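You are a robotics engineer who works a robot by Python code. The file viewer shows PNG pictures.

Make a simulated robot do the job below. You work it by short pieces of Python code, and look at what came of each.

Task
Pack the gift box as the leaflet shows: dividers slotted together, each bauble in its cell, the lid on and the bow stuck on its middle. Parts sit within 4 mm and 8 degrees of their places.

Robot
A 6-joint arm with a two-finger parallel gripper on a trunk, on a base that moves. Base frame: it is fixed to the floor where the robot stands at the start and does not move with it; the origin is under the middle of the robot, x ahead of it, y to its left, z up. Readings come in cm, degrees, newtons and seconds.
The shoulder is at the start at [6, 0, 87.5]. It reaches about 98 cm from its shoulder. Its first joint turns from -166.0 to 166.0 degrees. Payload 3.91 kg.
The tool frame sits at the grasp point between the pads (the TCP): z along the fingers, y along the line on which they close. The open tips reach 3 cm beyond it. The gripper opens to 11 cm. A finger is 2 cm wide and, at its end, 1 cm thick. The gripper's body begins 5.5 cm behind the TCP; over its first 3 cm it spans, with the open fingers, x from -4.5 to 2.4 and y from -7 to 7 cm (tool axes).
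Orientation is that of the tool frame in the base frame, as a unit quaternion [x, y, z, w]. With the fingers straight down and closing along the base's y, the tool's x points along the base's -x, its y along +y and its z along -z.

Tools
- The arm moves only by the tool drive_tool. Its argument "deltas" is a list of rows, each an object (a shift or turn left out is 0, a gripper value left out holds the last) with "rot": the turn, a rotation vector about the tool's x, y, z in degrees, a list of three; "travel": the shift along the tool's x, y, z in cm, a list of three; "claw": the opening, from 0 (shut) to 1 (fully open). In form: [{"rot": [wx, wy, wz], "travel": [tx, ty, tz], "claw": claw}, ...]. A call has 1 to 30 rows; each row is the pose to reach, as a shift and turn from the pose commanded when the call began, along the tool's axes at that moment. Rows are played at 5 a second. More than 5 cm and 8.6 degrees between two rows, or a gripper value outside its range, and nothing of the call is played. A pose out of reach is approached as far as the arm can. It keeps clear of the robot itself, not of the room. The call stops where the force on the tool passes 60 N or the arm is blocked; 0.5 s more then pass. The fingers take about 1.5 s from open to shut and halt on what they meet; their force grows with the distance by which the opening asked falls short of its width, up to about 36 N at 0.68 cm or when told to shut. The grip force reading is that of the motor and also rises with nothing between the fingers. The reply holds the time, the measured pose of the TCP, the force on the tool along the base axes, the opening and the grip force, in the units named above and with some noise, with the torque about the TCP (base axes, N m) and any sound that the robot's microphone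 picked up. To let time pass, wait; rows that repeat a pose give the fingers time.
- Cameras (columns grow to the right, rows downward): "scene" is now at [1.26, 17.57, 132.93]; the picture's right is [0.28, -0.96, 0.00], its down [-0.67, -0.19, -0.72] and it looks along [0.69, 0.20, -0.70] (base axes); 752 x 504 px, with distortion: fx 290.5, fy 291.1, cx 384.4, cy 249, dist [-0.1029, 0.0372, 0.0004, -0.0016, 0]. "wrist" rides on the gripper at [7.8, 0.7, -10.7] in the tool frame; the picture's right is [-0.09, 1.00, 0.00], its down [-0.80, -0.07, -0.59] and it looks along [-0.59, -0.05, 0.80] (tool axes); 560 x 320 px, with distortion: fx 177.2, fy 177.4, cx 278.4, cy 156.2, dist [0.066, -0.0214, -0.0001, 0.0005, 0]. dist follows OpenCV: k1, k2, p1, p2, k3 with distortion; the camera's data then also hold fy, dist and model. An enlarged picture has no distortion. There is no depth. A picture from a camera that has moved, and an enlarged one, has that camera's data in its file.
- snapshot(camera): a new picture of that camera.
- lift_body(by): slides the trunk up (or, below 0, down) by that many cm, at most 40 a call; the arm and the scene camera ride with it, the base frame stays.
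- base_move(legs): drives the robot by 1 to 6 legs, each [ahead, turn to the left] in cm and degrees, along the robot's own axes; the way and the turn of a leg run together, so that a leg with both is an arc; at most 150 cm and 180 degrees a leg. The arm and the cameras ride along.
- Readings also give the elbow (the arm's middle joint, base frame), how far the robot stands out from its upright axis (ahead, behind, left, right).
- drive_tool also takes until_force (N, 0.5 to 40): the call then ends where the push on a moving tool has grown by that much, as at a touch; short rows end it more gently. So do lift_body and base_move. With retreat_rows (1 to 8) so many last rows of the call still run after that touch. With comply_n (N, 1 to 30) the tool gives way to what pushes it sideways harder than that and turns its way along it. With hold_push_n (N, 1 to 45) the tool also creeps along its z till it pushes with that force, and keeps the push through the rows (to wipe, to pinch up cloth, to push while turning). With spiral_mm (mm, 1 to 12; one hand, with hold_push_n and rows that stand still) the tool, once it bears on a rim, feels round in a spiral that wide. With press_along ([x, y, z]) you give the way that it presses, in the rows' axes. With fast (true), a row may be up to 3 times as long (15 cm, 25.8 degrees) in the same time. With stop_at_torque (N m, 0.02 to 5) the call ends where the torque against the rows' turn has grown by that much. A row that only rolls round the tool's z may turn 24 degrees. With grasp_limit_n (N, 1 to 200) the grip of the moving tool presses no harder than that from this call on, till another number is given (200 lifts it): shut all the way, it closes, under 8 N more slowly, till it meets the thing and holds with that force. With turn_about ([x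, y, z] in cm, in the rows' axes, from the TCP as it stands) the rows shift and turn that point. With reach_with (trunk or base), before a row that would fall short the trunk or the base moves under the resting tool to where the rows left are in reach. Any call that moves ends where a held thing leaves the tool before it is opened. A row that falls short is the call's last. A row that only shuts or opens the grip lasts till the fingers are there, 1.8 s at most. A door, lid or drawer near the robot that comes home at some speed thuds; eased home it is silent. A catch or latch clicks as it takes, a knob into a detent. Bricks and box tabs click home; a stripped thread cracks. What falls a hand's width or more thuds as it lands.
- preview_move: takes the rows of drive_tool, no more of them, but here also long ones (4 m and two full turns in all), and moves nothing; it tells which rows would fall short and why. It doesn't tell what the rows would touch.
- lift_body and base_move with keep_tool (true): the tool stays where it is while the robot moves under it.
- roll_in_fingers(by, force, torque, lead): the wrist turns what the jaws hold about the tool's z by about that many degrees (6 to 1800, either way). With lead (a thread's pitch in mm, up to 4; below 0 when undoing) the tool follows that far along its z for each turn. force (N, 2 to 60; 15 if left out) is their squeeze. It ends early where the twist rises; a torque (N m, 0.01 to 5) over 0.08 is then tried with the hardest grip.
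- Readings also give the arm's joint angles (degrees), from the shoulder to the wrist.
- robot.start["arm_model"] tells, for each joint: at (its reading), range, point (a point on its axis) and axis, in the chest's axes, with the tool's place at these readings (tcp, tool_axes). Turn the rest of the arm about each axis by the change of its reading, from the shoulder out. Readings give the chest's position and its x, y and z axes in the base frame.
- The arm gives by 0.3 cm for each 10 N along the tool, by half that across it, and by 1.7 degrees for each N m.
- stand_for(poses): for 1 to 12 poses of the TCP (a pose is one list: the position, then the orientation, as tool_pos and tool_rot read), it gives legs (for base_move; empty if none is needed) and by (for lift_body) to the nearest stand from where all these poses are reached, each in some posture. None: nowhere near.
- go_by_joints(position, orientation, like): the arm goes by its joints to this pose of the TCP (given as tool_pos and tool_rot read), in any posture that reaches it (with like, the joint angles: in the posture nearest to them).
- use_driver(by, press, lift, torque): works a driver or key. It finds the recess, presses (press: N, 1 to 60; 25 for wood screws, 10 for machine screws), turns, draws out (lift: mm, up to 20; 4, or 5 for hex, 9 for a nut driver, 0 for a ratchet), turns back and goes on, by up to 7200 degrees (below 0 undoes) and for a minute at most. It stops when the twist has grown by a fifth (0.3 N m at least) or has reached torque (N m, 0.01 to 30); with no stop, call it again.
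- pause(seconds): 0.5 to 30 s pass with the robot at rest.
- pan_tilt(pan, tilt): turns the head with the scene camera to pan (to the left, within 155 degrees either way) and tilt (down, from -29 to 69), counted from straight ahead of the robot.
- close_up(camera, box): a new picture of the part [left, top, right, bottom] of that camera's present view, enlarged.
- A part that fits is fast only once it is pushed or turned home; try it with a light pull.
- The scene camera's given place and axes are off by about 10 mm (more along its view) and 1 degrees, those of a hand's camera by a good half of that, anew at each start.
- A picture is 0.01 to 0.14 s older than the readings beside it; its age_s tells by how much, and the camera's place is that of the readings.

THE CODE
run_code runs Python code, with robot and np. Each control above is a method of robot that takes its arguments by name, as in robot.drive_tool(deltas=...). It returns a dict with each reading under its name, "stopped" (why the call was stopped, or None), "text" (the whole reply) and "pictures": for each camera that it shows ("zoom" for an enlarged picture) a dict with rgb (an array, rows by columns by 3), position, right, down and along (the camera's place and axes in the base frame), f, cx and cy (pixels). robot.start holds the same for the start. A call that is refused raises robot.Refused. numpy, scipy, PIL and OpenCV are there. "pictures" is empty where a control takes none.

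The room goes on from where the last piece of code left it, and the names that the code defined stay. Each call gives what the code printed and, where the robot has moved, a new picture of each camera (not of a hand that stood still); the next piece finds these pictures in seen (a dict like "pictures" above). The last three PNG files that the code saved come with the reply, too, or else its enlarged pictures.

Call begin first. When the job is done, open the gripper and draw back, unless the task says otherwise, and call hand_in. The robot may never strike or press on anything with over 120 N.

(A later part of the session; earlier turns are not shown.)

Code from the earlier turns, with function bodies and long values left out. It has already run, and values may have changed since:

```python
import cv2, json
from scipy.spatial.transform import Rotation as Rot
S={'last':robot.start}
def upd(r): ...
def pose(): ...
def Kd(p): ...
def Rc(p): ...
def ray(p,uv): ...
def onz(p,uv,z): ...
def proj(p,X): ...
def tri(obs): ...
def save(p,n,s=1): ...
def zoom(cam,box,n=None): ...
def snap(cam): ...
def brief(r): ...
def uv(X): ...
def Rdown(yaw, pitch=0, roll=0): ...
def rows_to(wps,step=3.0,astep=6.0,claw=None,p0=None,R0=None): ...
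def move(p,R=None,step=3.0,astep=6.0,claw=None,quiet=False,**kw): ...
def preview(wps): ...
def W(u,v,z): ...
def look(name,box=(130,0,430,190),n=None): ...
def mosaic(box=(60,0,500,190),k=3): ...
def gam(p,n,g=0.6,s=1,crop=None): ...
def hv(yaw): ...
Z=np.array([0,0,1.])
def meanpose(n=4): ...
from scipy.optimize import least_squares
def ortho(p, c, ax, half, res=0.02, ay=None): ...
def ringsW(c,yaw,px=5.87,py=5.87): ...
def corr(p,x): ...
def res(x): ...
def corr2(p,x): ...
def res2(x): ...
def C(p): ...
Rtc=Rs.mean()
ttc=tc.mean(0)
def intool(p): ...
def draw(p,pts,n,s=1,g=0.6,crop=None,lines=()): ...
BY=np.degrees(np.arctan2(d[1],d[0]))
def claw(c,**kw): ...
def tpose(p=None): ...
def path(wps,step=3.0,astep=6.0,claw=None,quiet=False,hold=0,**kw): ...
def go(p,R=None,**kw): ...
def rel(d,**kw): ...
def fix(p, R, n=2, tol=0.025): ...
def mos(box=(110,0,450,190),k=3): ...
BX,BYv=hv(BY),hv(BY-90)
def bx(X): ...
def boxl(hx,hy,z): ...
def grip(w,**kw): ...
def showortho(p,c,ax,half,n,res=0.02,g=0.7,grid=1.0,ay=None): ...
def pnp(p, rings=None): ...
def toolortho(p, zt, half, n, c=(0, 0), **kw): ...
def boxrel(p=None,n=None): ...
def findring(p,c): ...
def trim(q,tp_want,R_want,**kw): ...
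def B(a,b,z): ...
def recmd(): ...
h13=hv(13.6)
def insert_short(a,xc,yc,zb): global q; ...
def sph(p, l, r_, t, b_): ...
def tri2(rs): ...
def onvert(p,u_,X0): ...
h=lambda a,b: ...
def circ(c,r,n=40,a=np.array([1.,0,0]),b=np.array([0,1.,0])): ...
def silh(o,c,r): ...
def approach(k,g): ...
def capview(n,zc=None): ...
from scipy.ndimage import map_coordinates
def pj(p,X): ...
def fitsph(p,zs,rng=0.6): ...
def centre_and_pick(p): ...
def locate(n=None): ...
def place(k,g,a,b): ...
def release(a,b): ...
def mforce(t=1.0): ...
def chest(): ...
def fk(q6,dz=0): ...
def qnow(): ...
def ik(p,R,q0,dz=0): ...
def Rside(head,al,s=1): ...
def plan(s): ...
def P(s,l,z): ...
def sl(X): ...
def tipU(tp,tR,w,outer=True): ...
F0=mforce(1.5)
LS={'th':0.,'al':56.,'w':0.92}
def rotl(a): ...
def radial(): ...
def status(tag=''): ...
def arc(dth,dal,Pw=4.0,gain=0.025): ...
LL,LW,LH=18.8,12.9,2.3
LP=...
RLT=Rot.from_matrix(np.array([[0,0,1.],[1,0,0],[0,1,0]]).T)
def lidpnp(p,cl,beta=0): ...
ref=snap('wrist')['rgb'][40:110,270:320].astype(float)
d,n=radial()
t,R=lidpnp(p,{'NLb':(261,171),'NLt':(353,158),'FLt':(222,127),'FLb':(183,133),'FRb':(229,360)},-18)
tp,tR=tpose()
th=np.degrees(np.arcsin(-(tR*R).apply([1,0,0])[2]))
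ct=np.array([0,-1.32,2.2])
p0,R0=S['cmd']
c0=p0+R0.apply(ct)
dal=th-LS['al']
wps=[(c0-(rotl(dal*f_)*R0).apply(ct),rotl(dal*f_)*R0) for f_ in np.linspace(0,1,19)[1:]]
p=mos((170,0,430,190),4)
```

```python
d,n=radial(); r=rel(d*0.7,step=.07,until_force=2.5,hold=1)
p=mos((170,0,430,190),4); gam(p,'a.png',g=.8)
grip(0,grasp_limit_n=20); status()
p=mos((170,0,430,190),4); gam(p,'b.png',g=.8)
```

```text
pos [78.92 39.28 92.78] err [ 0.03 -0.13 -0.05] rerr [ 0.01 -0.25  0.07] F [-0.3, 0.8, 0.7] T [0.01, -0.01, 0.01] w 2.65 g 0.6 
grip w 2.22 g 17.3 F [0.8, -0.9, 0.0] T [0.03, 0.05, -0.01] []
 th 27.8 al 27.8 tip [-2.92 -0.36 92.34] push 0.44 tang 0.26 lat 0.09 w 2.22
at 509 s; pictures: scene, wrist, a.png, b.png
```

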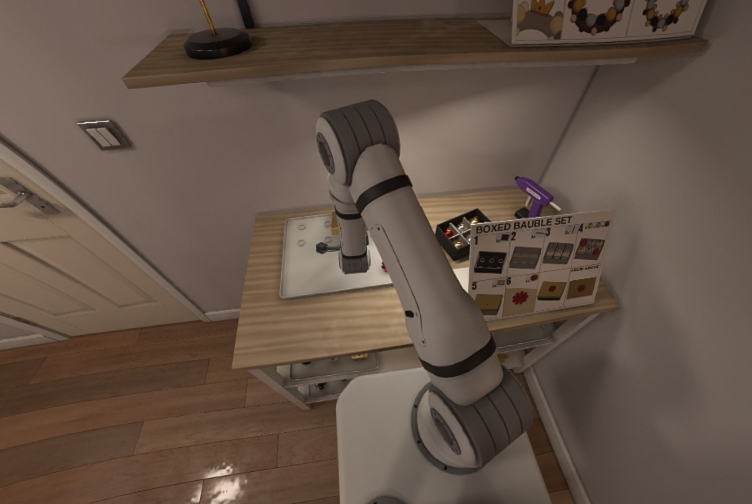

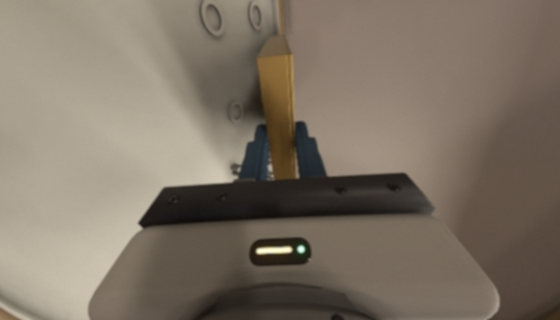

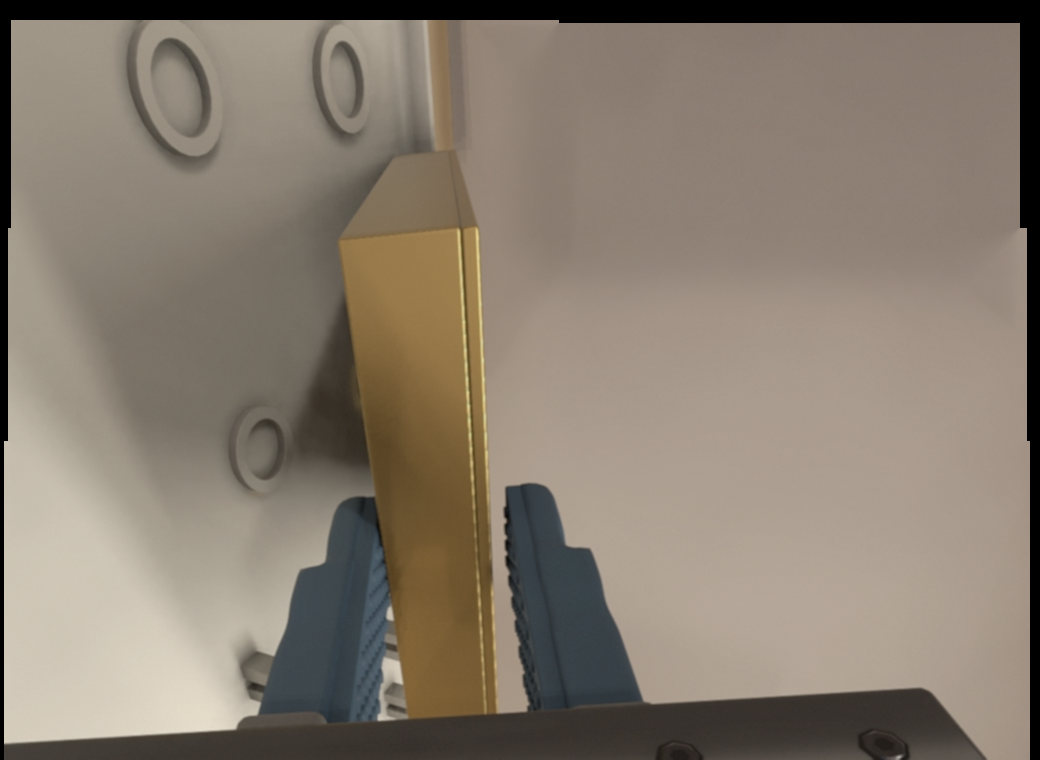

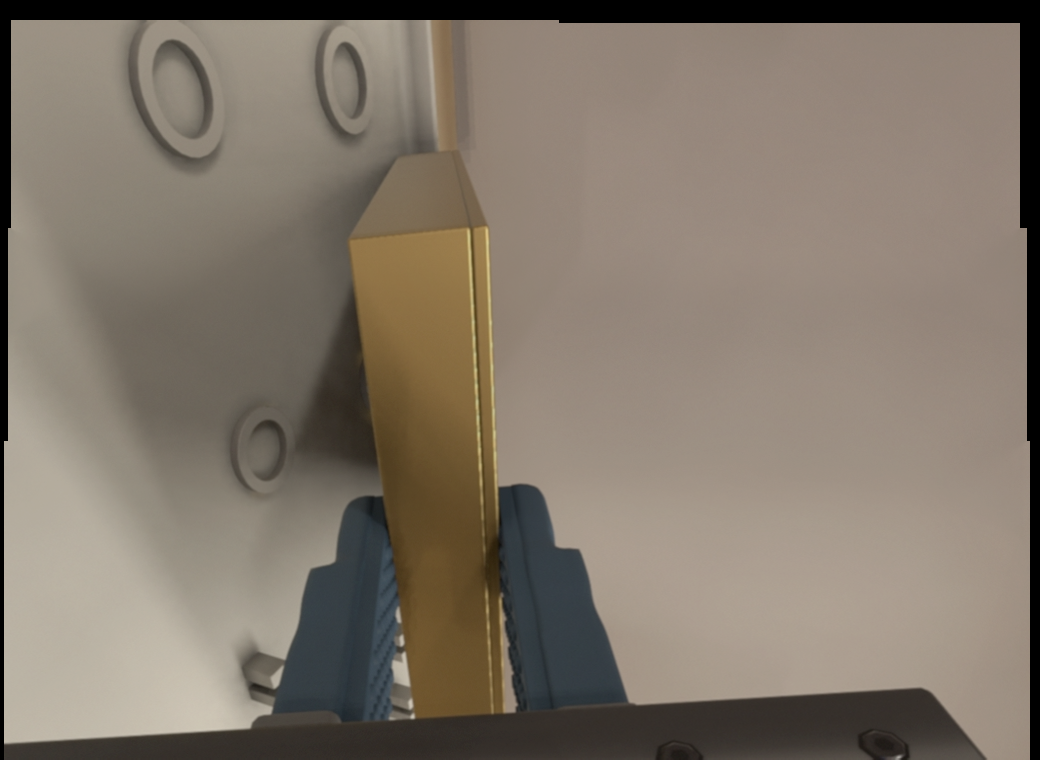

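```python
pA=p
rel(-h13*0.6+Z*0.6,step=.15,quiet=True); rel(-h13*0.6+Z*1.6,step=.3,hold=2); 
F=mforce(2.0); print(F-F0,S['last']['ft_torque'],S['last']['width'])
p=mos((170,0,430,190),4); gam(p,'a.png',g=.8)
```

```text
pos [77.75 39.17 94.84] err [ 0.02  0.03 -0.19] rerr [-0.06 -0.06  0.12] F [0.2, 0.5, -0.5] T [-0.02, 0.1, -0.02] w 2.22 g 17.1 
[-0.07  0.15 -0.58] [0.0, 0.05, -0.01] 2.22
at 515 s; pictures: scene, wrist, a.png
```

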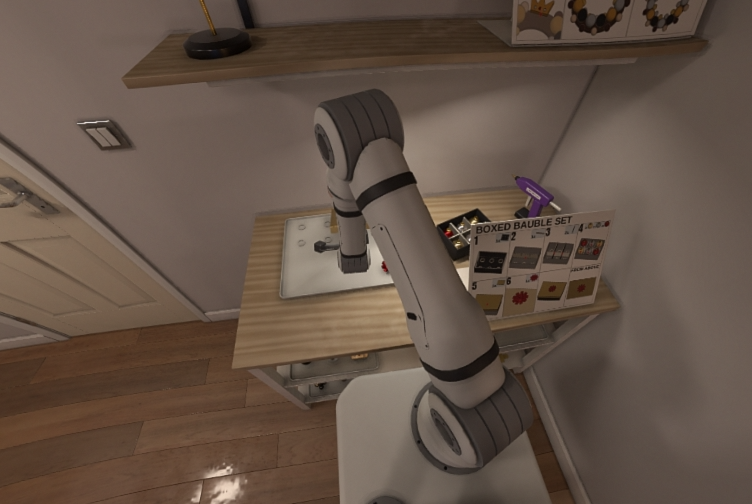

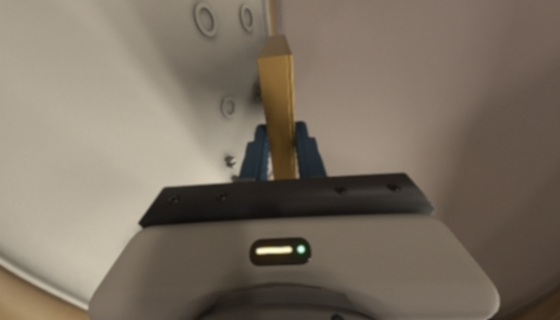

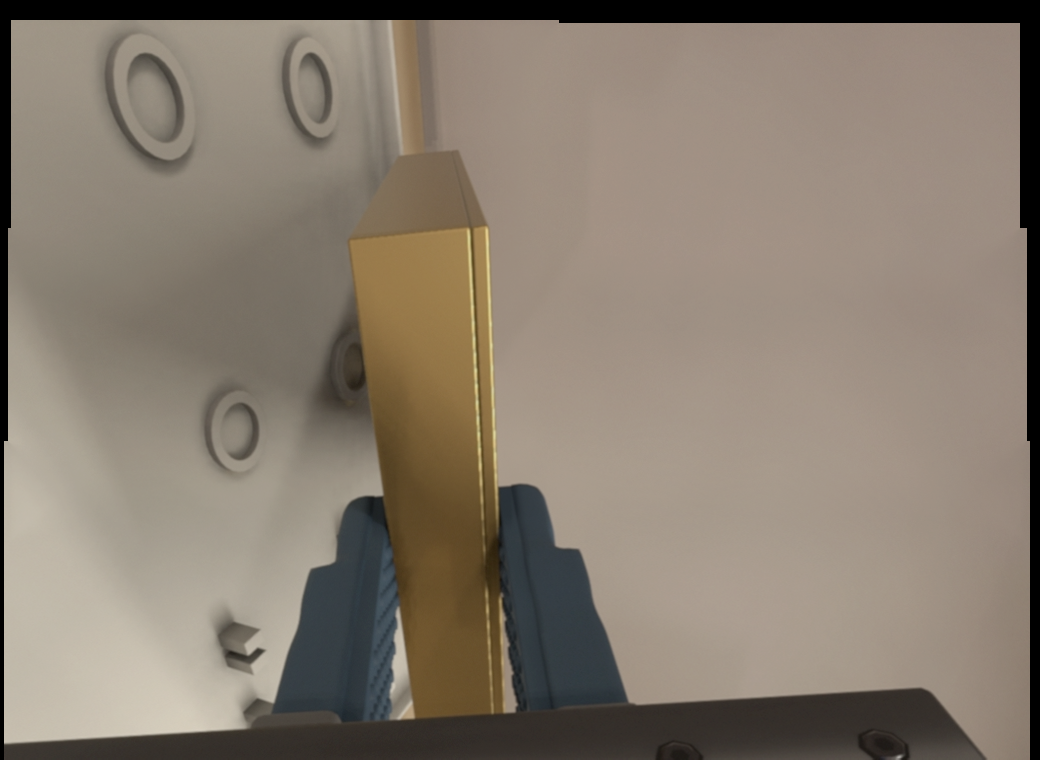

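```python
TL=np.array([0,-1.13,1.65]); RL=RLT
def lidpose_to_tool(a_far,b,z_far,phi,yaw=0):
    # a_far,z_far: inner bottom edge of the far skirt (box coordinates); phi: far end down
    R=Rside(BY-180+yaw,phi); pt_=TL+RL.apply([LL-.3,0,0])
    return B(a_far,b,z_far)-R.apply(pt_),R
ph,Rh=lidpose_to_tool(-9.4,0,90.6,12); print(bx(ph),uv(ph))
wps=[(W(83,20,101),Rside(13.6,24)),(W(84,12,102),Rside(-20,18)),(ph+BX*3+Z*4,Rside(BY-180,14)),(ph,Rh)]
preview(wps)
r=path(wps,step=1.5,astep=3,hold=2); print(r['joint angles'])
p=mos((170,0,430,190),4); gam(p,'a.png',g=.6)
z=zoom('scene',[400,180,520,280],'b.png')
```

```text
[10.07  0.   95.89] [81.68 -8.83 95.89]
every row is in reach
pos [81.57  9.75 95.81] err [-0.   -0.02 -0.09] rerr [0.05 0.2  0.01] F [0.8, -0.3, -1.4] T [0.06, 0.02, -0.03] w 2.19 g 21.4 
[-6.7, 55.7, 0.0, 113.3, 79.0, -75.5, 78.9]
at 522 s; pictures: scene, wrist, a.png, b.png
```

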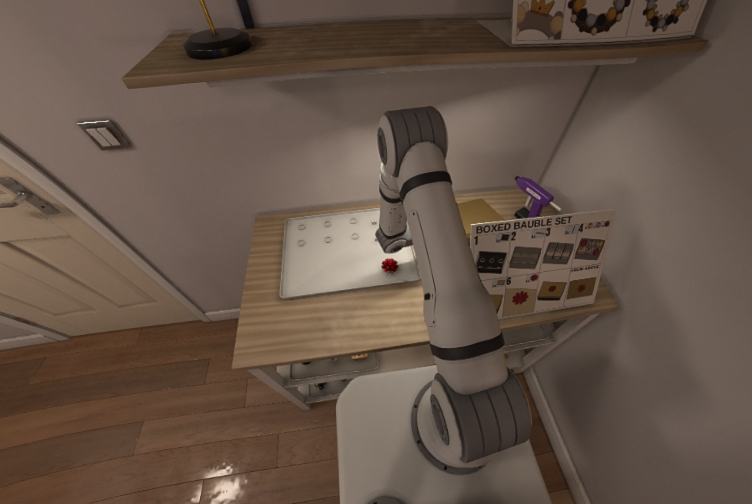

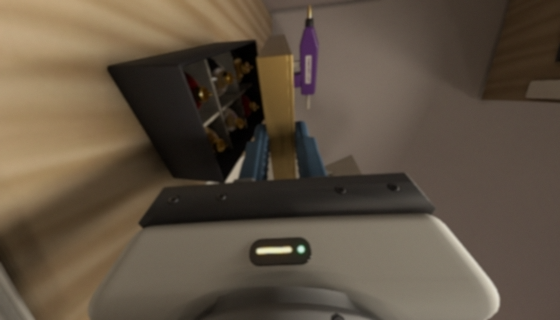

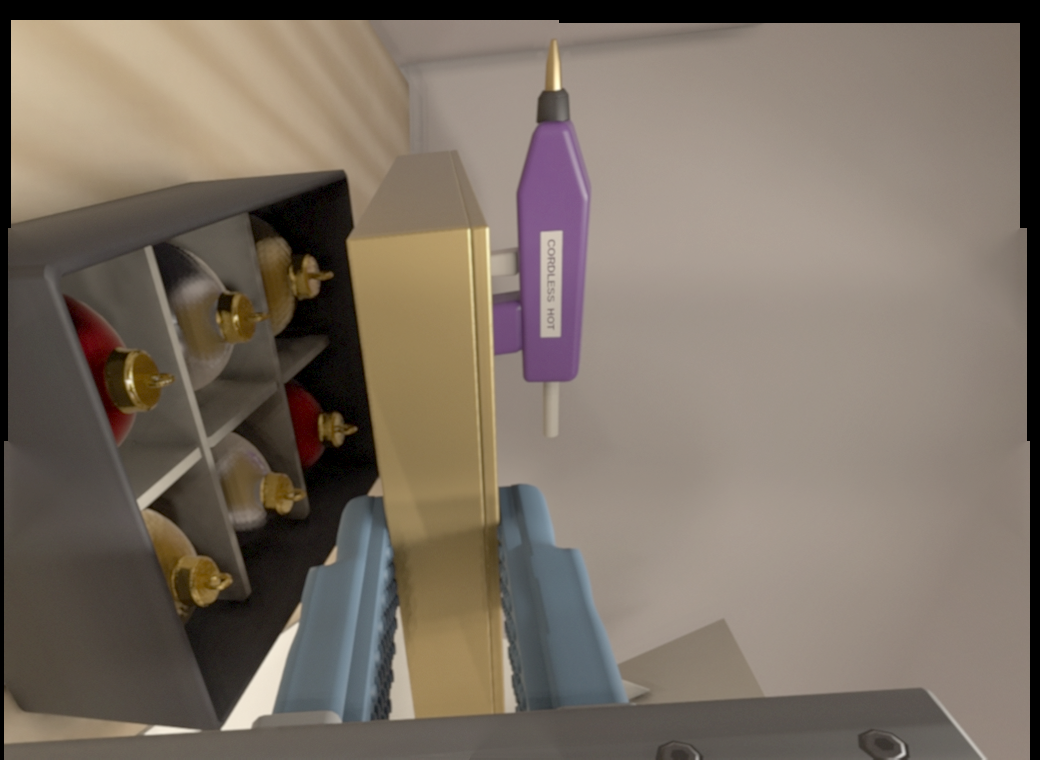

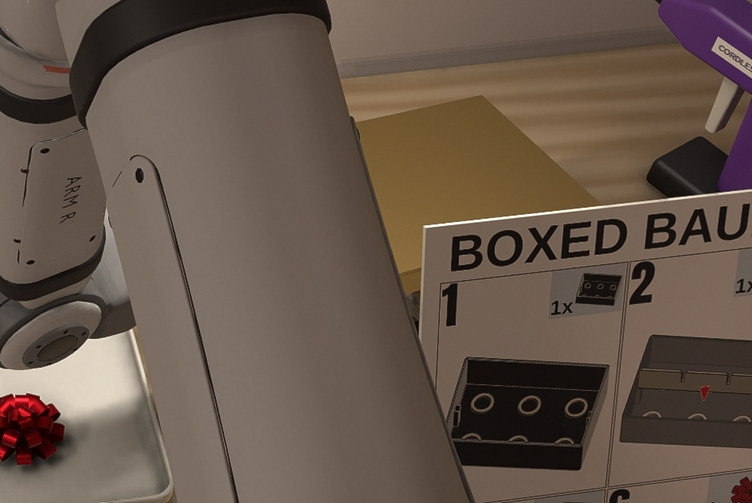

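```python
def lidfit(p,cl,z0=1.65):
    pt=intool(p)
    def T(x): return x[:3],Rot.from_rotvec(x[3:],degrees=True)*RLT
    def e(x):
        t,R=T(x); return np.r_[np.concatenate([pj(pt,[t+R.apply(LP[k])])[0]-np.array(u) for k,u in cl.items()]),(x[2]-z0)/.1,x[5]/.2]
    ff=least_squares(e,np.r_[0,-1.1,z0,0,0,0]); print('lid in tool',ff.x,'res',ff.fun); return T(ff.x)
TL,RL=lidfit(p,{'NLb':(349,240),'NLt':(488,226),'FLt':(457.5,151),'FLb':(400,156)})
def lidW(tp,tR,X): return tp+tR.apply(TL+RL.apply(X))
def lidlines(tp,tR):
    c=lambda k:lidW(tp,tR,LP[k])
    return [[c(k) for k in ('NRb','NLb','FLb','FLt','NLt','NRt')],[c('NLb'),c('NLt')]]
def lidreport(tp,tR):
    for nm,X in (('far L',(LL-.3,6.15,0)),('far R',(LL-.3,-6.15,0)),('near L',(.3,6.15,0)),('near R',(.3,-6.15,0))): print('  inner',nm,bx(lidW(tp,tR,X)))
def boxlines(): return [boxl(8.95,6.0,88.65),[B(8.95,6,88.65),B(8.95,6,82.1),B(-8.95,6,82.1),B(-8.95,6,88.65)],[B(8.95,-6,88.65),B(8.95,-6,82.1),B(8.95,6,82.1)]]
p=mos((100,0,330,190),5)
draw(p,[B(a,b,88.58) for a in (-5.9,0,5.9) for b in (-2.95,2.95)],'a.png',g=.55,lines=boxlines()+lidlines(p['tp'],p['tR'])); lidreport(p['tp'],p['tR'])
```

```text
lid in tool [-0.11 -1.11  1.63 -0.02 -0.26 -0.06] res [ 0.44 -0.74 -0.42  0.69  1.57 -0.41 -1.6   0.46 -0.21 -0.29]
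  inner far L [-9.41  5.93 90.46]
  inner far R [-9.37 -6.37 90.52]
  inner near L [ 8.38  6.02 94.28]
  inner near R [ 8.43 -6.28 94.34]
at 522 s; pictures: a.png
```

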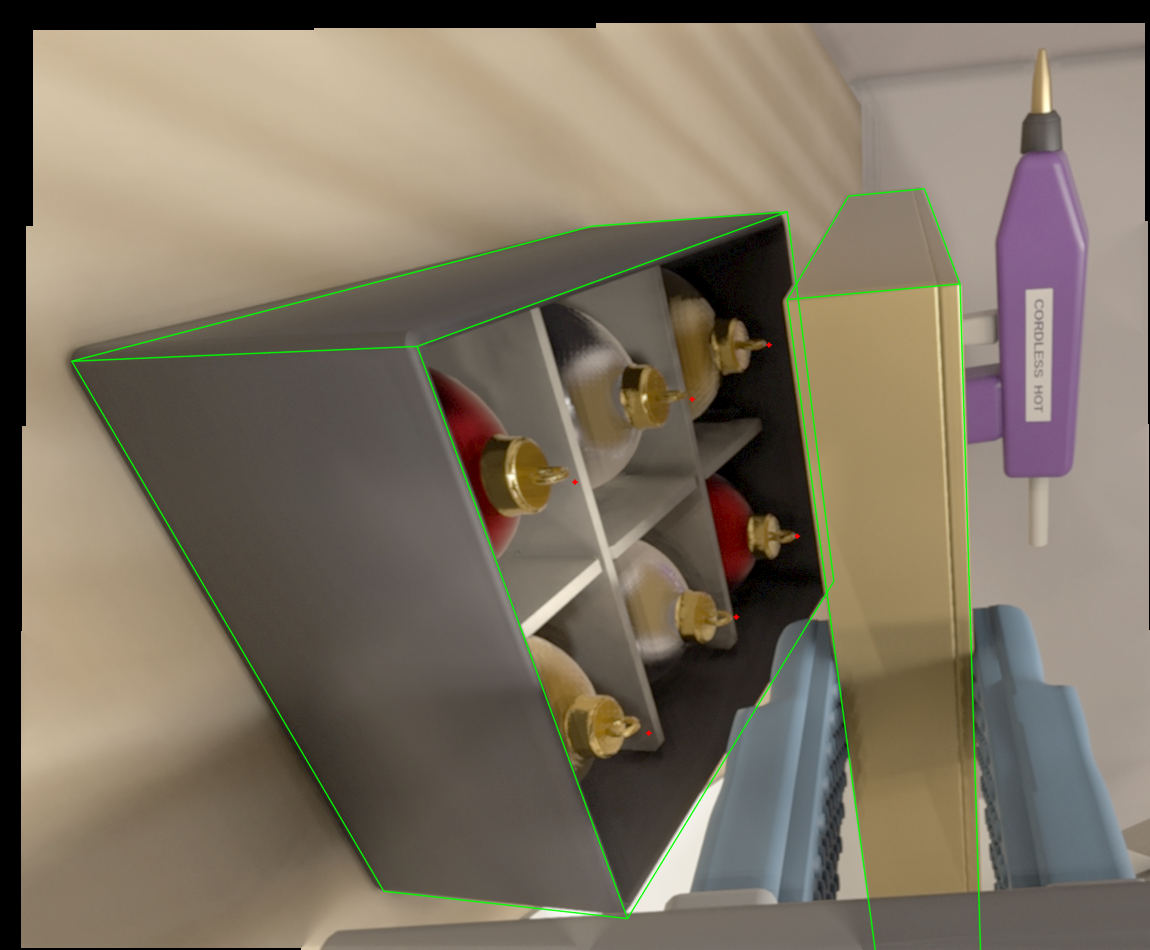

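```python
def edgefit(p,edges,rng=14,prior=(0.3,0.12)):
    g=cv2.GaussianBlur(p['rgb'].astype(np.float32),(0,0),1.2); H_,W_=g.shape[:2]
    x=np.zeros(6)
    for it in range(3):
        q=corr(p,x); data=[]
        for A_,B_ in edges:
            a,b=pj(q,[A_,B_]); t=(b-a)/np.linalg.norm(b-a); n=np.array([-t[1],t[0]])
            for s in np.linspace(.08,.92,25):
                X=A_+(B_-A_)*s; c=pj(q,[X])[0]; os_=np.arange(-rng,rng+.1,.5)*(1 if it==0 else .5); pts=c+os_[:,None]*n
                if pts.min()<36 or pts[:,0].max()>W_-8 or pts[:,1].max()>H_-8: continue
                pr=np.array([map_coordinates(g[...,k],[pts[:,1],pts[:,0]],order=1) for k in range(3)])
                gr=np.linalg.norm(np.gradient(pr,os_,axis=1),axis=0); i=gr.argmax()
                if gr[i]>3 and 0<i<len(os_)-1: data.append((X,pts[i],n))
        X=np.array([d[0] for d in data]);Uu=np.array([d[1] for d in data]);N=np.array([d[2] for d in data])
        ff=least_squares(lambda x:np.r_[((pj(corr(p,x),X)-Uu)*N).sum(1)/3,x[:3]/prior[0],x[3:]/prior[1]],x,loss='soft_l1',f_scale=.7); x=ff.x
    q=corr(p,x); Rt=Rot.from_matrix(Rc(q))*Rtc.inv(); q['tp'],q['tR']=q['position']-Rt.apply(ttc),Rt
    print('edges',len(data),'med px %.2f'%(np.median(np.abs(ff.fun[:-6]))*3),'dx',x); return q
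hx,hy,zt,zb=8.95,6.0,88.62,82.12
Eall=[(B(hx,hy,zb),B(-hx,hy,zb)),(B(-hx+.05,hy,zb),B(-hx+.05,hy,zt)),(B(-hx,hy,zt),B(-hx,2,zt)),(B(hx,hy,zb),B(hx,-hy,zb)),(B(hx-.07,-hy+.07,zb),B(hx-.07,-hy+.07,zt)),(B(hx,-hy,zt),B(0,-hy,zt))]
q=edgefit(p,Eall); lidreport(q['tp'],q['tR'])
draw(q,[B(a,b,88.55) for a in (-5.9,0,5.9) for b in (-2.95,2.95)],'a.png',g=.55,lines=[list(e) for e in Eall]+[[B(hx,hy,zb),B(hx,hy,zt),B(-hx,hy,zt)],[B(hx,hy,zt),B(hx,-hy,zt)]])
```

```text
edges 135 med px 0.25 dx [-0.01  0.18  0.22  0.48  0.1   0.08]
  inner far L [-9.51  5.91 90.5 ]
  inner far R [-9.56 -6.39 90.54]
  inner near L [ 8.29  5.85 94.27]
  inner near R [ 8.24 -6.45 94.31]
at 522 s; pictures: a.png
```

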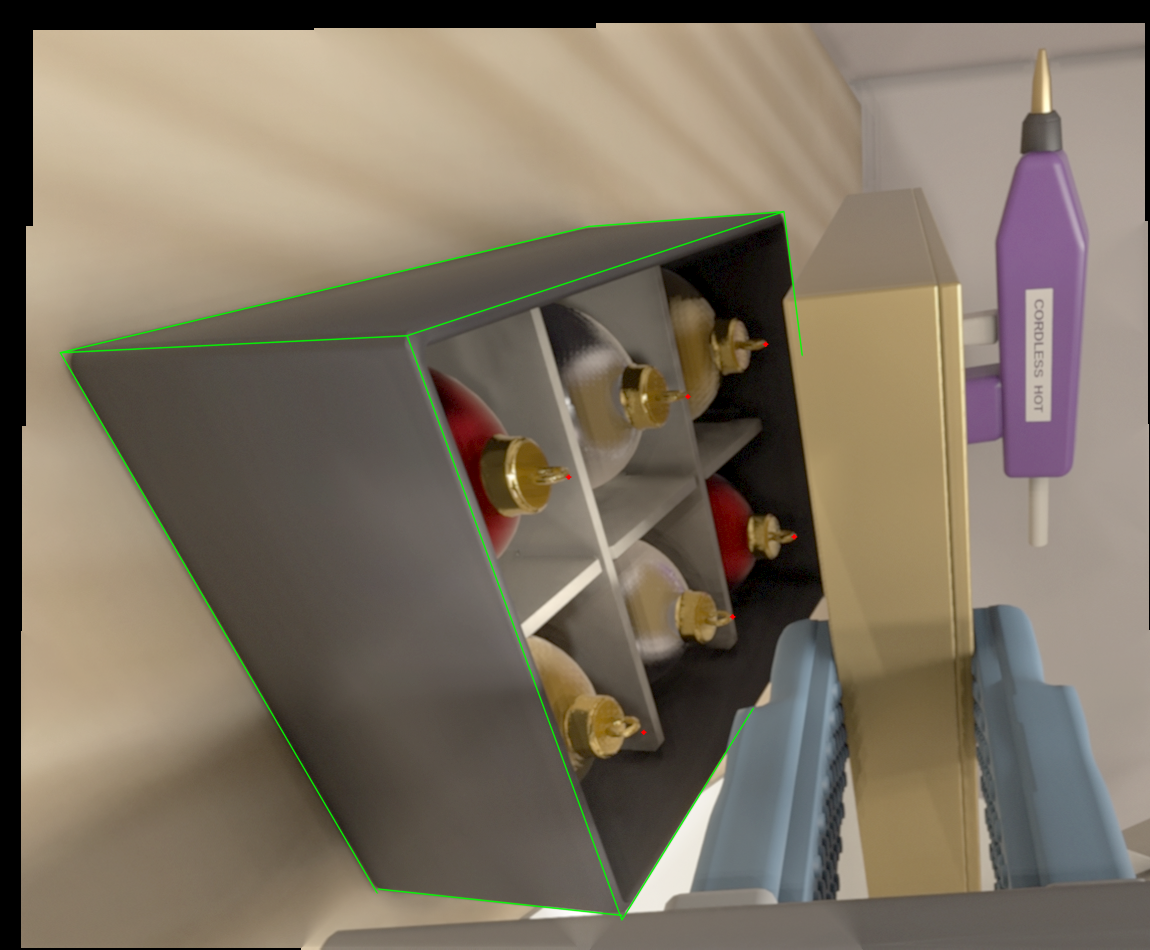

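```python
def lid_target(a_far,b,z_far,phi):
    Rl=Rot.from_matrix(np.array([-BX*np.cos(np.radians(phi))-Z*np.sin(np.radians(phi)),BYv,-BX*np.sin(np.radians(phi))+Z*np.cos(np.radians(phi))]).T)
    R=Rl*RL.inv(); return B(a_far,b,z_far)-R.apply(TL+RL.apply([LL-.3,0,0])),R
def trim2(q,tp,R,**kw):
    # the move that takes the measured pose to (tp,R), applied to the commanded pose
    return go(S['cmd'][0]+tp-q['tp'],R*q['tR'].inv()*S['cmd'][1],hold=1,**kw)
trim2(q,*lid_target(-9.4,0,89.3,11.2),step=.3,astep=.5)
p=mos((100,0,330,190),5); q=edgefit(corr(p,q_dx:=np.array([0,.1,.1,.3,0,0])),Eall[:2]+Eall[3:5]); lidreport(q['tp'],q['tR'])
draw(q,[],'a.png',g=.55,lines=[list(e) for e in Eall]+lidlines(q['tp'],q['tR']))
```

```text
pos [81.76 10.1  94.31] err [ 0.05 -0.   -0.11] rerr [0.29 0.26 0.28] F [-0.2, 0.4, -0.8] T [0.08, 0.03, 0.02] w 2.19 g 21.2 
edges 93 med px 0.47 dx [0.08 0.17 0.08 0.15 0.01 0.02]
  inner far L [-9.28  6.24 89.24]
  inner far R [-9.33 -6.05 89.23]
  inner near L [ 8.55  6.16 92.89]
  inner near R [ 8.5  -6.14 92.87]
at 524 s; pictures: scene, wrist, a.png
```

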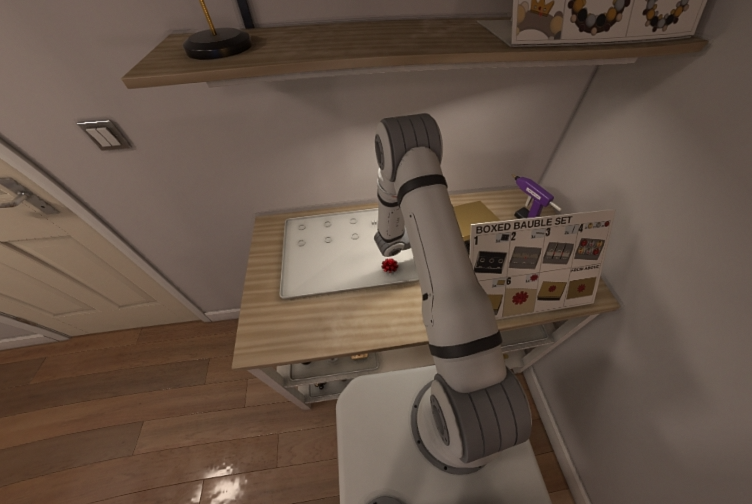

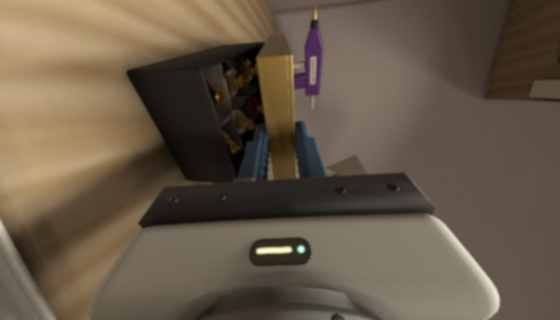

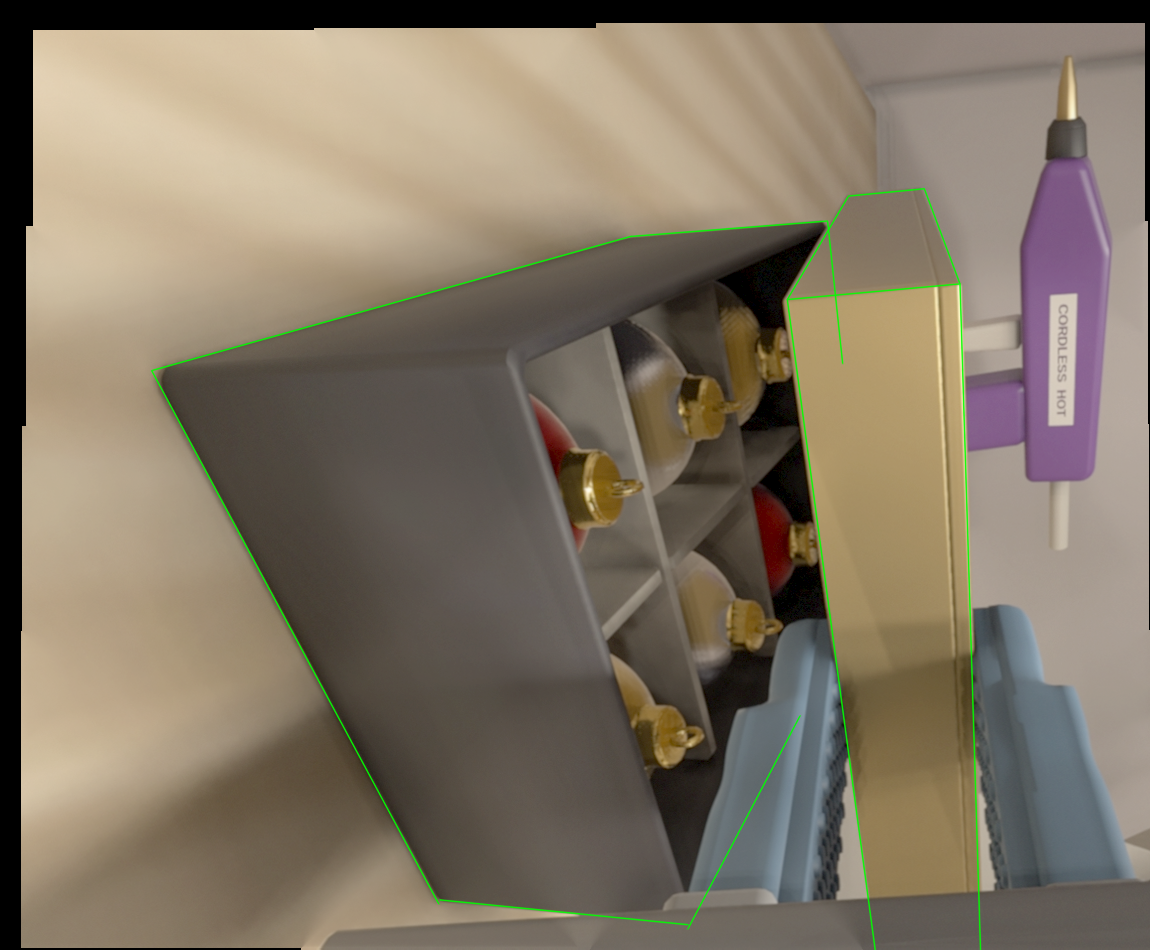

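```python
rel(-BYv*.06-BX*.1,hold=1,quiet=True)
cmd_before=S['cmd']
r=rel(Z*(-2.5),step=.1,until_force=1.5,hold=2)
print(mforce(1)-F0,S['last']['ft_torque'])
p=mos((140,0,330,190),5); q=edgefit(corr(p,np.array([0.05,.2,.1,.4,0,0])),Eall[:1]+[(B(-hx+.05,hy,zb),B(-hx+.05,hy,86.4))]+Eall[3:4]+[(B(hx-.07,-hy+.07,zb),B(hx-.07,-hy+.07,86))]); lidreport(q['tp'],q['tR'])
draw(q,[],'a.png',g=.55,lines=[list(e) for e in Eall]+lidlines(q['tp'],q['tR'])+[[B(hx,hy,zb),B(hx,hy,zt),B(hx,-hy,zt)]])
```

```text
>> ["stopped in row 17: the force on the tool changed by as much as was asked; the commanded pose now lies on the row's line, as far along as the tool got"]
pos [81.72  9.8  92.84] err [0. 0. 0.] rerr [0. 0. 0.] F [-0.4, -0.5, -0.3] T [0.04, 0.01, -0.02] w 2.19 g 21.6 STOP
[ 0.27 -0.26 -0.34] [0.04, 0.03, -0.03]
edges 100 med px 0.48 dx [-0.03  0.14 -0.03  0.18  0.01  0.01]
  inner far L [-9.39  6.1  87.77]
  inner far R [-9.45 -6.2  87.75]
  inner near L [ 8.44  6.01 91.4 ]
  inner near R [ 8.38 -6.29 91.37]
at 530 s; pictures: scene, wrist, a.png
```

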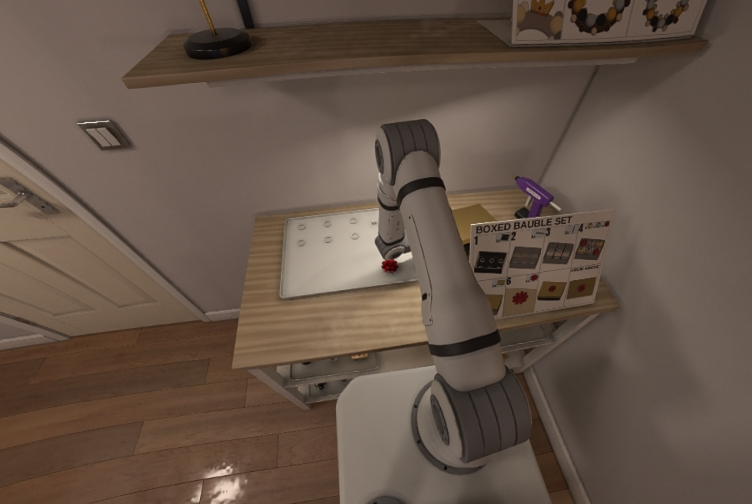

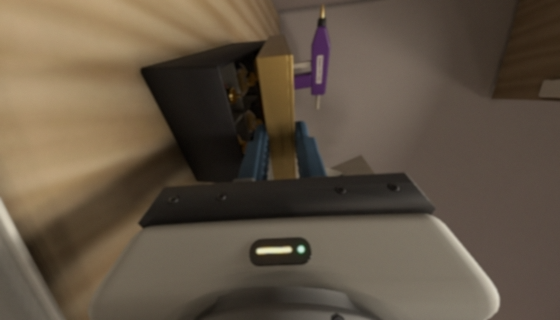

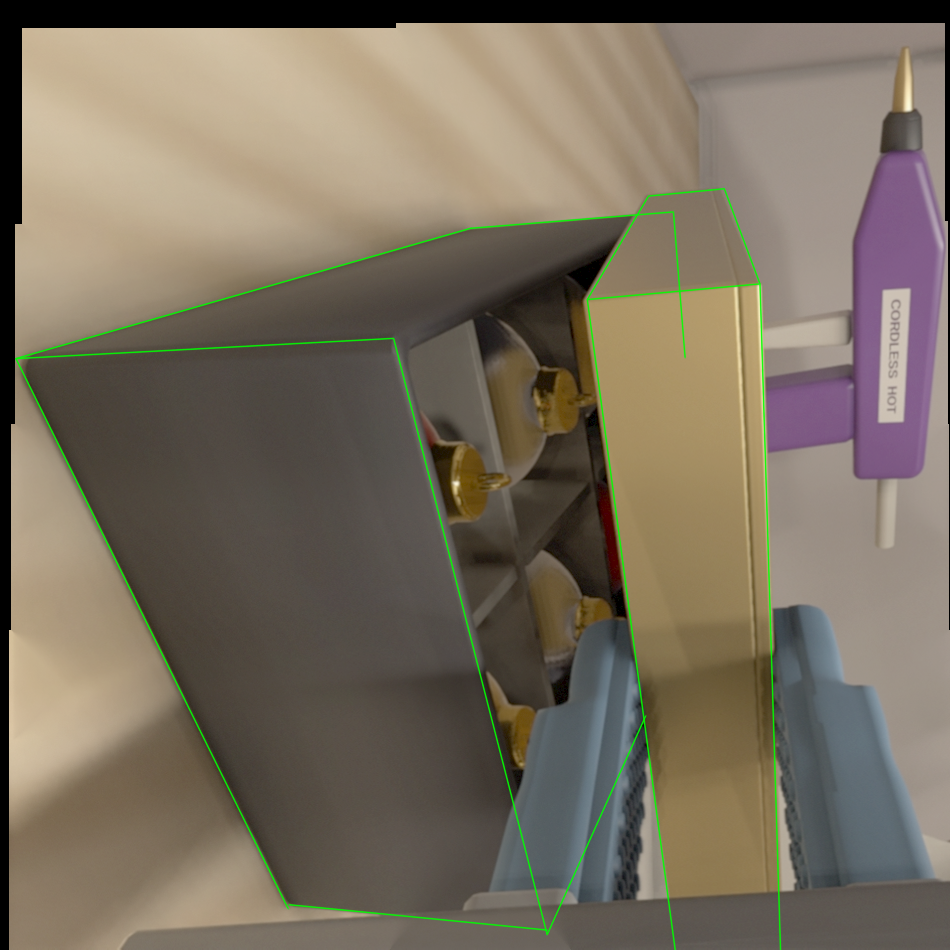

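```python
def boxfit(n='a.png'):
    p=mos((140,0,330,190),5); q=edgefit(corr(p,np.array([0.05,.2,.1,.4,0,0])),Eall[:1]+[(B(-hx+.05,hy,zb),B(-hx+.05,hy,86.2))]+Eall[3:4]+[(B(hx-.07,-hy+.07,zb),B(hx-.07,-hy+.07,86))]); lidreport(q['tp'],q['tR'])
    draw(q,[],n,g=.55,lines=[list(e) for e in Eall]+lidlines(q['tp'],q['tR'])+[[B(hx,hy,zb),B(hx,hy,zt),B(hx,-hy,zt)]]); return q
trim2(q,*lid_target(-9.35,0,87.8,11.2),step=.05,astep=.2)
q=boxfit()
r=rel(Z*(-.95),step=.08,until_force=2.2,hold=2)
print(mforce(1)-F0,S['last']['ft_torque'])
q=boxfit()
```

```text
pos [81.9  10.02 92.7 ] err [ 0.1   0.05 -0.08] rerr [-0.04 -0.41 -0.1 ] F [0.1, 0.3, -1.4] T [0.04, 0.04, -0.01] w 2.19 g 20.9 
edges 95 med px 0.29 dx [ 0.09  0.17 -0.02  0.05  0.    0.04]
  inner far L [-9.4   6.15 87.95]
  inner far R [-9.35 -6.15 87.88]
  inner near L [ 8.47  6.2  91.41]
  inner near R [ 8.52 -6.1  91.34]
pos [81.73 10.   91.76] err [-0.07  0.04 -0.08] rerr [-0.04 -0.42 -0.23] F [0.0, 0.5, -0.4] T [0.06, 0.04, -0.01] w 2.18 g 21.0 
[ 0.23 -0.47 -0.58] [0.04, 0.03, -0.03]
edges 92 med px 0.44 dx [ 0.17  0.1  -0.18  0.12  0.01  0.01]
  inner far L [-9.27  6.15 87.11]
  inner far R [-9.21 -6.15 87.04]
  inner near L [ 8.6   6.21 90.57]
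  inner near R [ 8.65 -6.09 90.5 ]
at 535 s; pictures: scene, wrist, a.png
```

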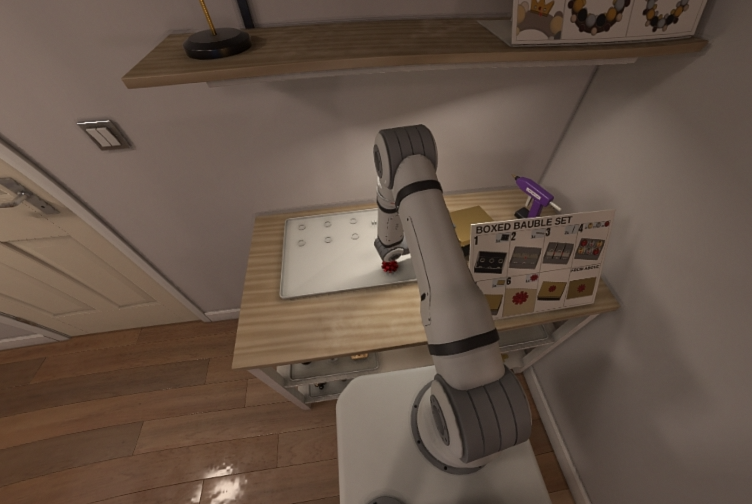

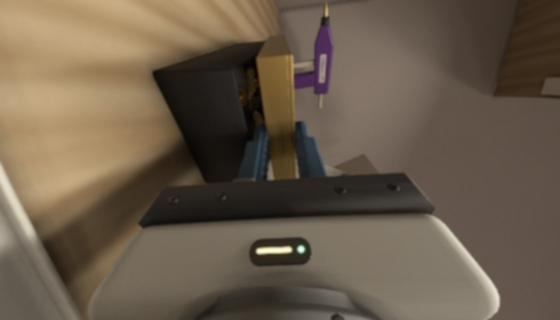

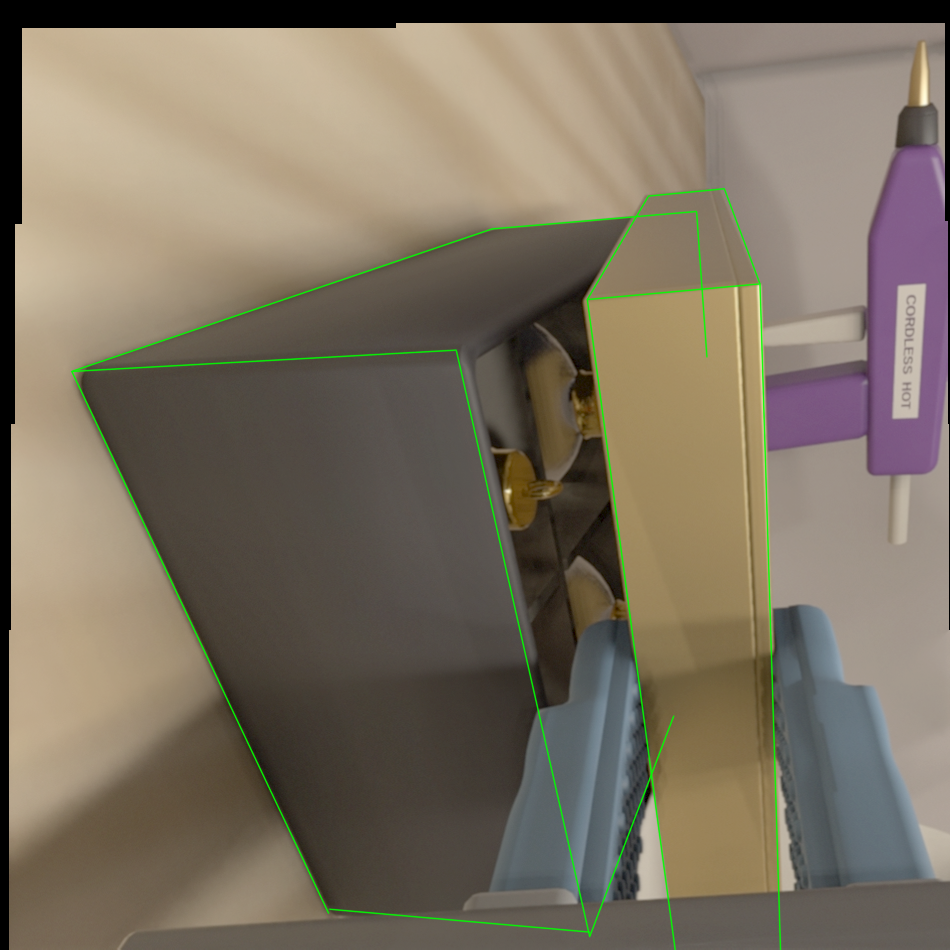

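```python
r=rel(Z*(-.27),step=.05,until_force=2.2,hold=1)
r=rel(BX*.3,step=.04,until_force=2.2,hold=2)
print(mforce(1)-F0,S['last']['ft_torque'])
q=boxfit('a.png')
grip(2.6)
q=boxfit('b.png')
```

```text
pos [81.8  10.06 91.6 ] err [0.   0.1  0.04] rerr [-0.2  -0.36 -0.13] F [0.5, -0.6, -0.5] T [0.01, 0.0, 0.02] w 2.18 g 21.2 
pos [81.7 10.4 91.6] err [0.06 0.18 0.04] rerr [-0.25  0.03 -0.37] F [0.2, -2.2, -1.2] T [-0.02, 0.0, -0.03] w 2.18 g 20.8 
[ 0.58 -0.59 -0.12] [0.02, 0.02, -0.02]
edges 91 med px 0.73 dx [0.29 0.12 0.01 0.3  0.03 0.03]
  inner far L [-9.1   6.19 86.98]
  inner far R [-9.04 -6.11 87.02]
  inner near L [ 8.77  6.28 90.44]
  inner near R [ 8.82 -6.02 90.48]
grip w 2.94 g 0.1 F [0.4, 0.2, 0.1] T [-0.01, -0.01, 0.03] []
edges 90 med px 0.65 dx [0.09 0.03 0.02 0.3  0.03 0.02]
  inner far L [-9.13  6.14 86.96]
  inner far R [-9.08 -6.16 86.99]
  inner near L [ 8.75  6.21 90.36]
  inner near R [ 8.8  -6.09 90.39]
at 541 s; pictures: scene, wrist, a.png, b.png
```

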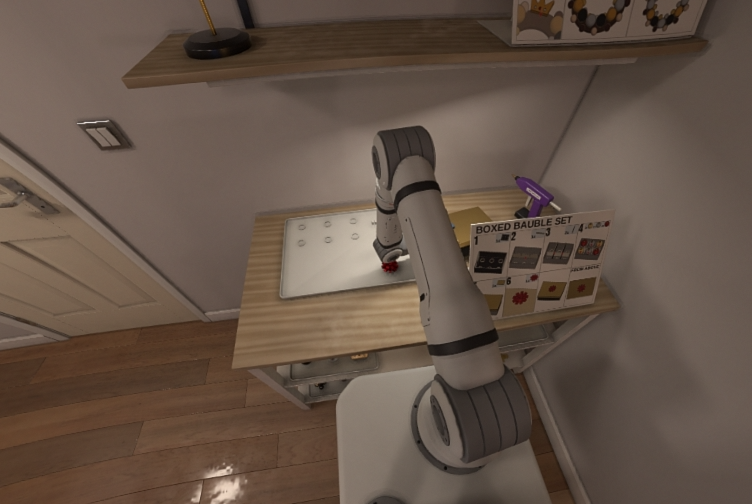

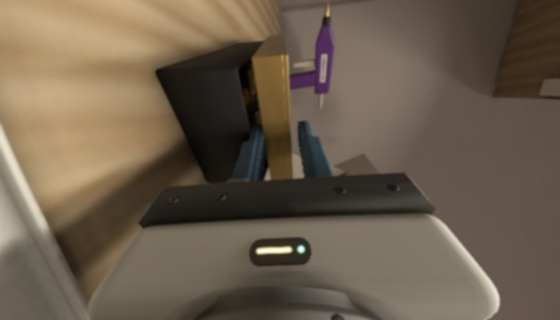

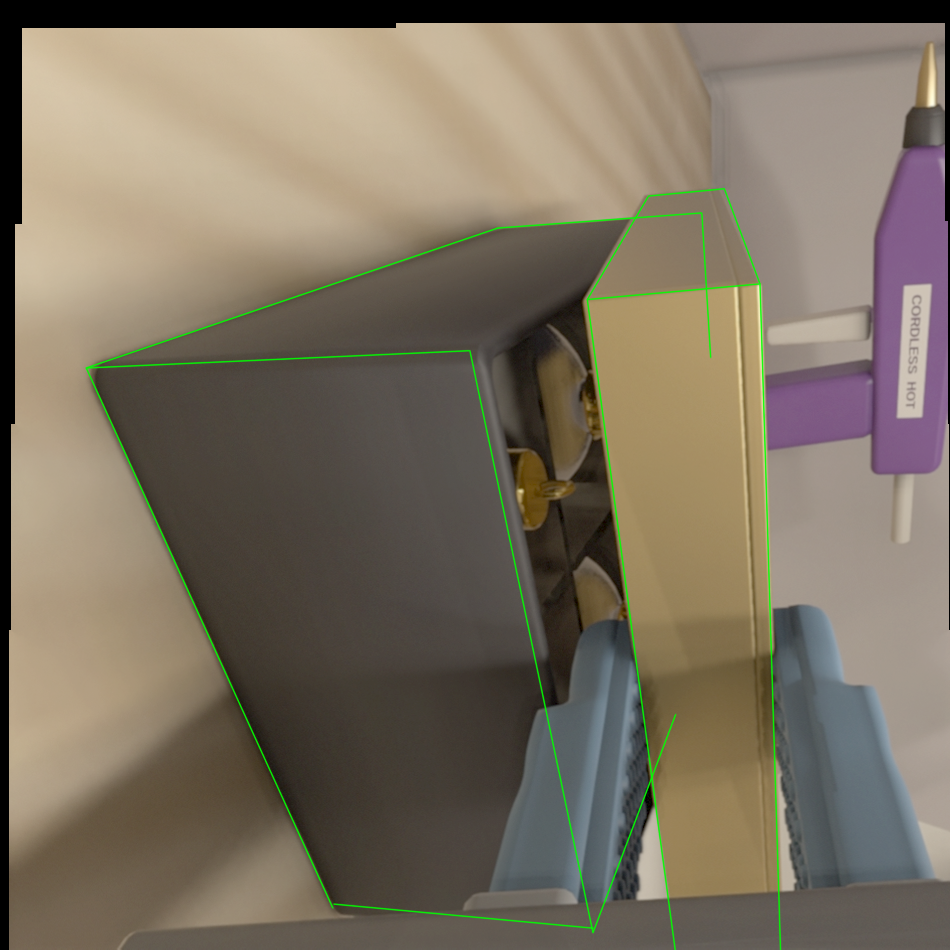

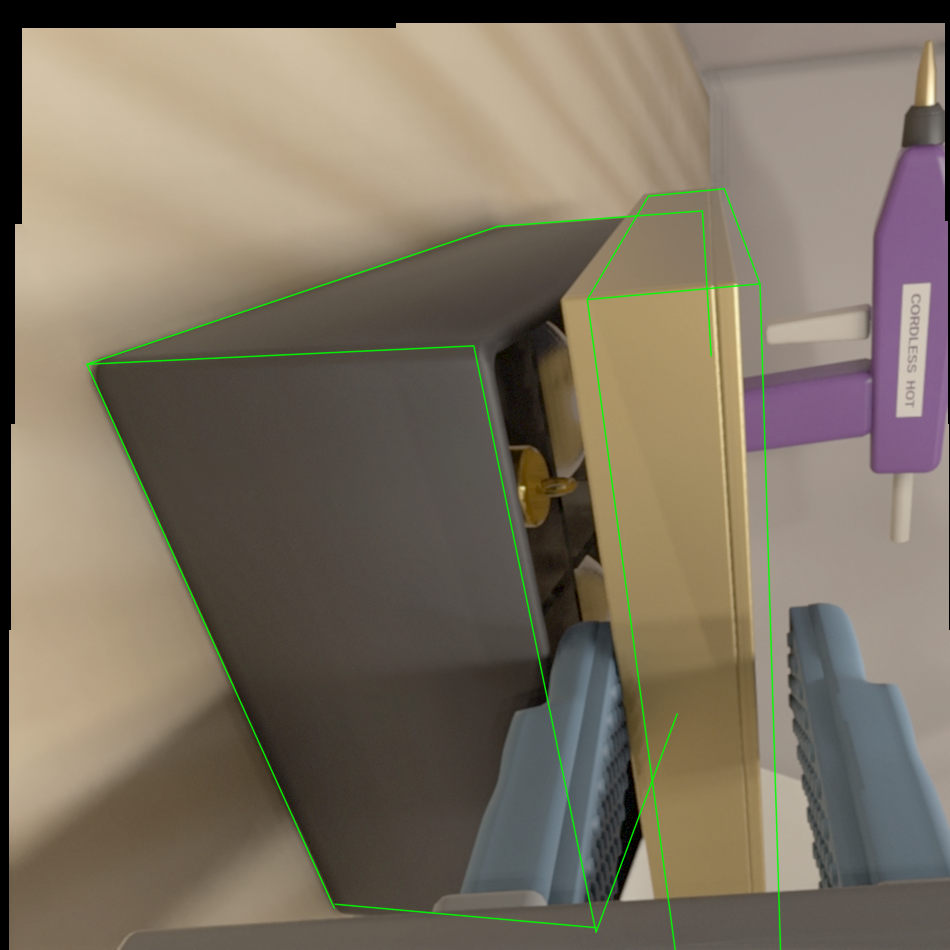

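```python
rel(Z*.25,step=.1,quiet=True); grip(3.4); wq=S['last']['width']
Ept=np.array([0,-wq/2,3.]); p0,R0=S['cmd']; E0=p0+R0.apply(Ept)
ES={'a':7.95,'z':89.82,'al':10.7}; Eref=E0-BX*ES['a']-Z*ES['z']; Rref=R0
def Emove(a,z,al,step=.06,**kw):
    n=int(max(3,np.hypot(a-ES['a'],z-ES['z'])/step,abs(al-ES['al'])/1.0)); wps=[]
    for f_ in np.linspace(0,1,n+1)[1:]:
        aa,zz,ll=[ES[k]+(v-ES[k])*f_ for k,v in (('a',a),('z',z),('al',al))]
        R=Rot.from_rotvec(BYv*np.radians(ll-10.7))*Rref; wps.append((Eref+BX*aa+Z*zz-R.apply(Ept),R))
    r=path(wps,hold=2,**kw); ES.update(a=a,z=z,al=al); print(np.array(r.get('mean force',[0,0,0]))-F0); return r
print((Rot.from_rotvec(BYv*np.radians(14))*Rref).apply([0,0,1]))
Emove(8.5,90.0,10.7)
Emove(8.56,89.95,25)
p=mos((170,0,360,190),5); gam(p,'a.png',g=.5)
```

```text
grip w 3.41 g 0.5 F [-0.4, 0.2, -0.7] T [0.01, 0.01, -0.03] []
[ 0.48 -0.77 -0.43]
pos [81.44 10.75 92.04] err [0.09 0.06 0.05] rerr [-0.42 -0.13 -0.24] F [-0.6, 0.2, -0.9] T [0.03, 0.0, 0.0] w 3.41 g 0.4 
[-0.05  0.25  0.03]
pos [81.68 10.4  92.57] err [0.03 0.2  0.05] rerr [-0.1  -0.32 -0.19] F [0.5, -0.4, 0.0] T [0.01, -0.02, -0.04] w 3.41 g 0.0 
[ 0.25 -0.34 -0.56]
at 548 s; pictures: scene, wrist, a.png
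```

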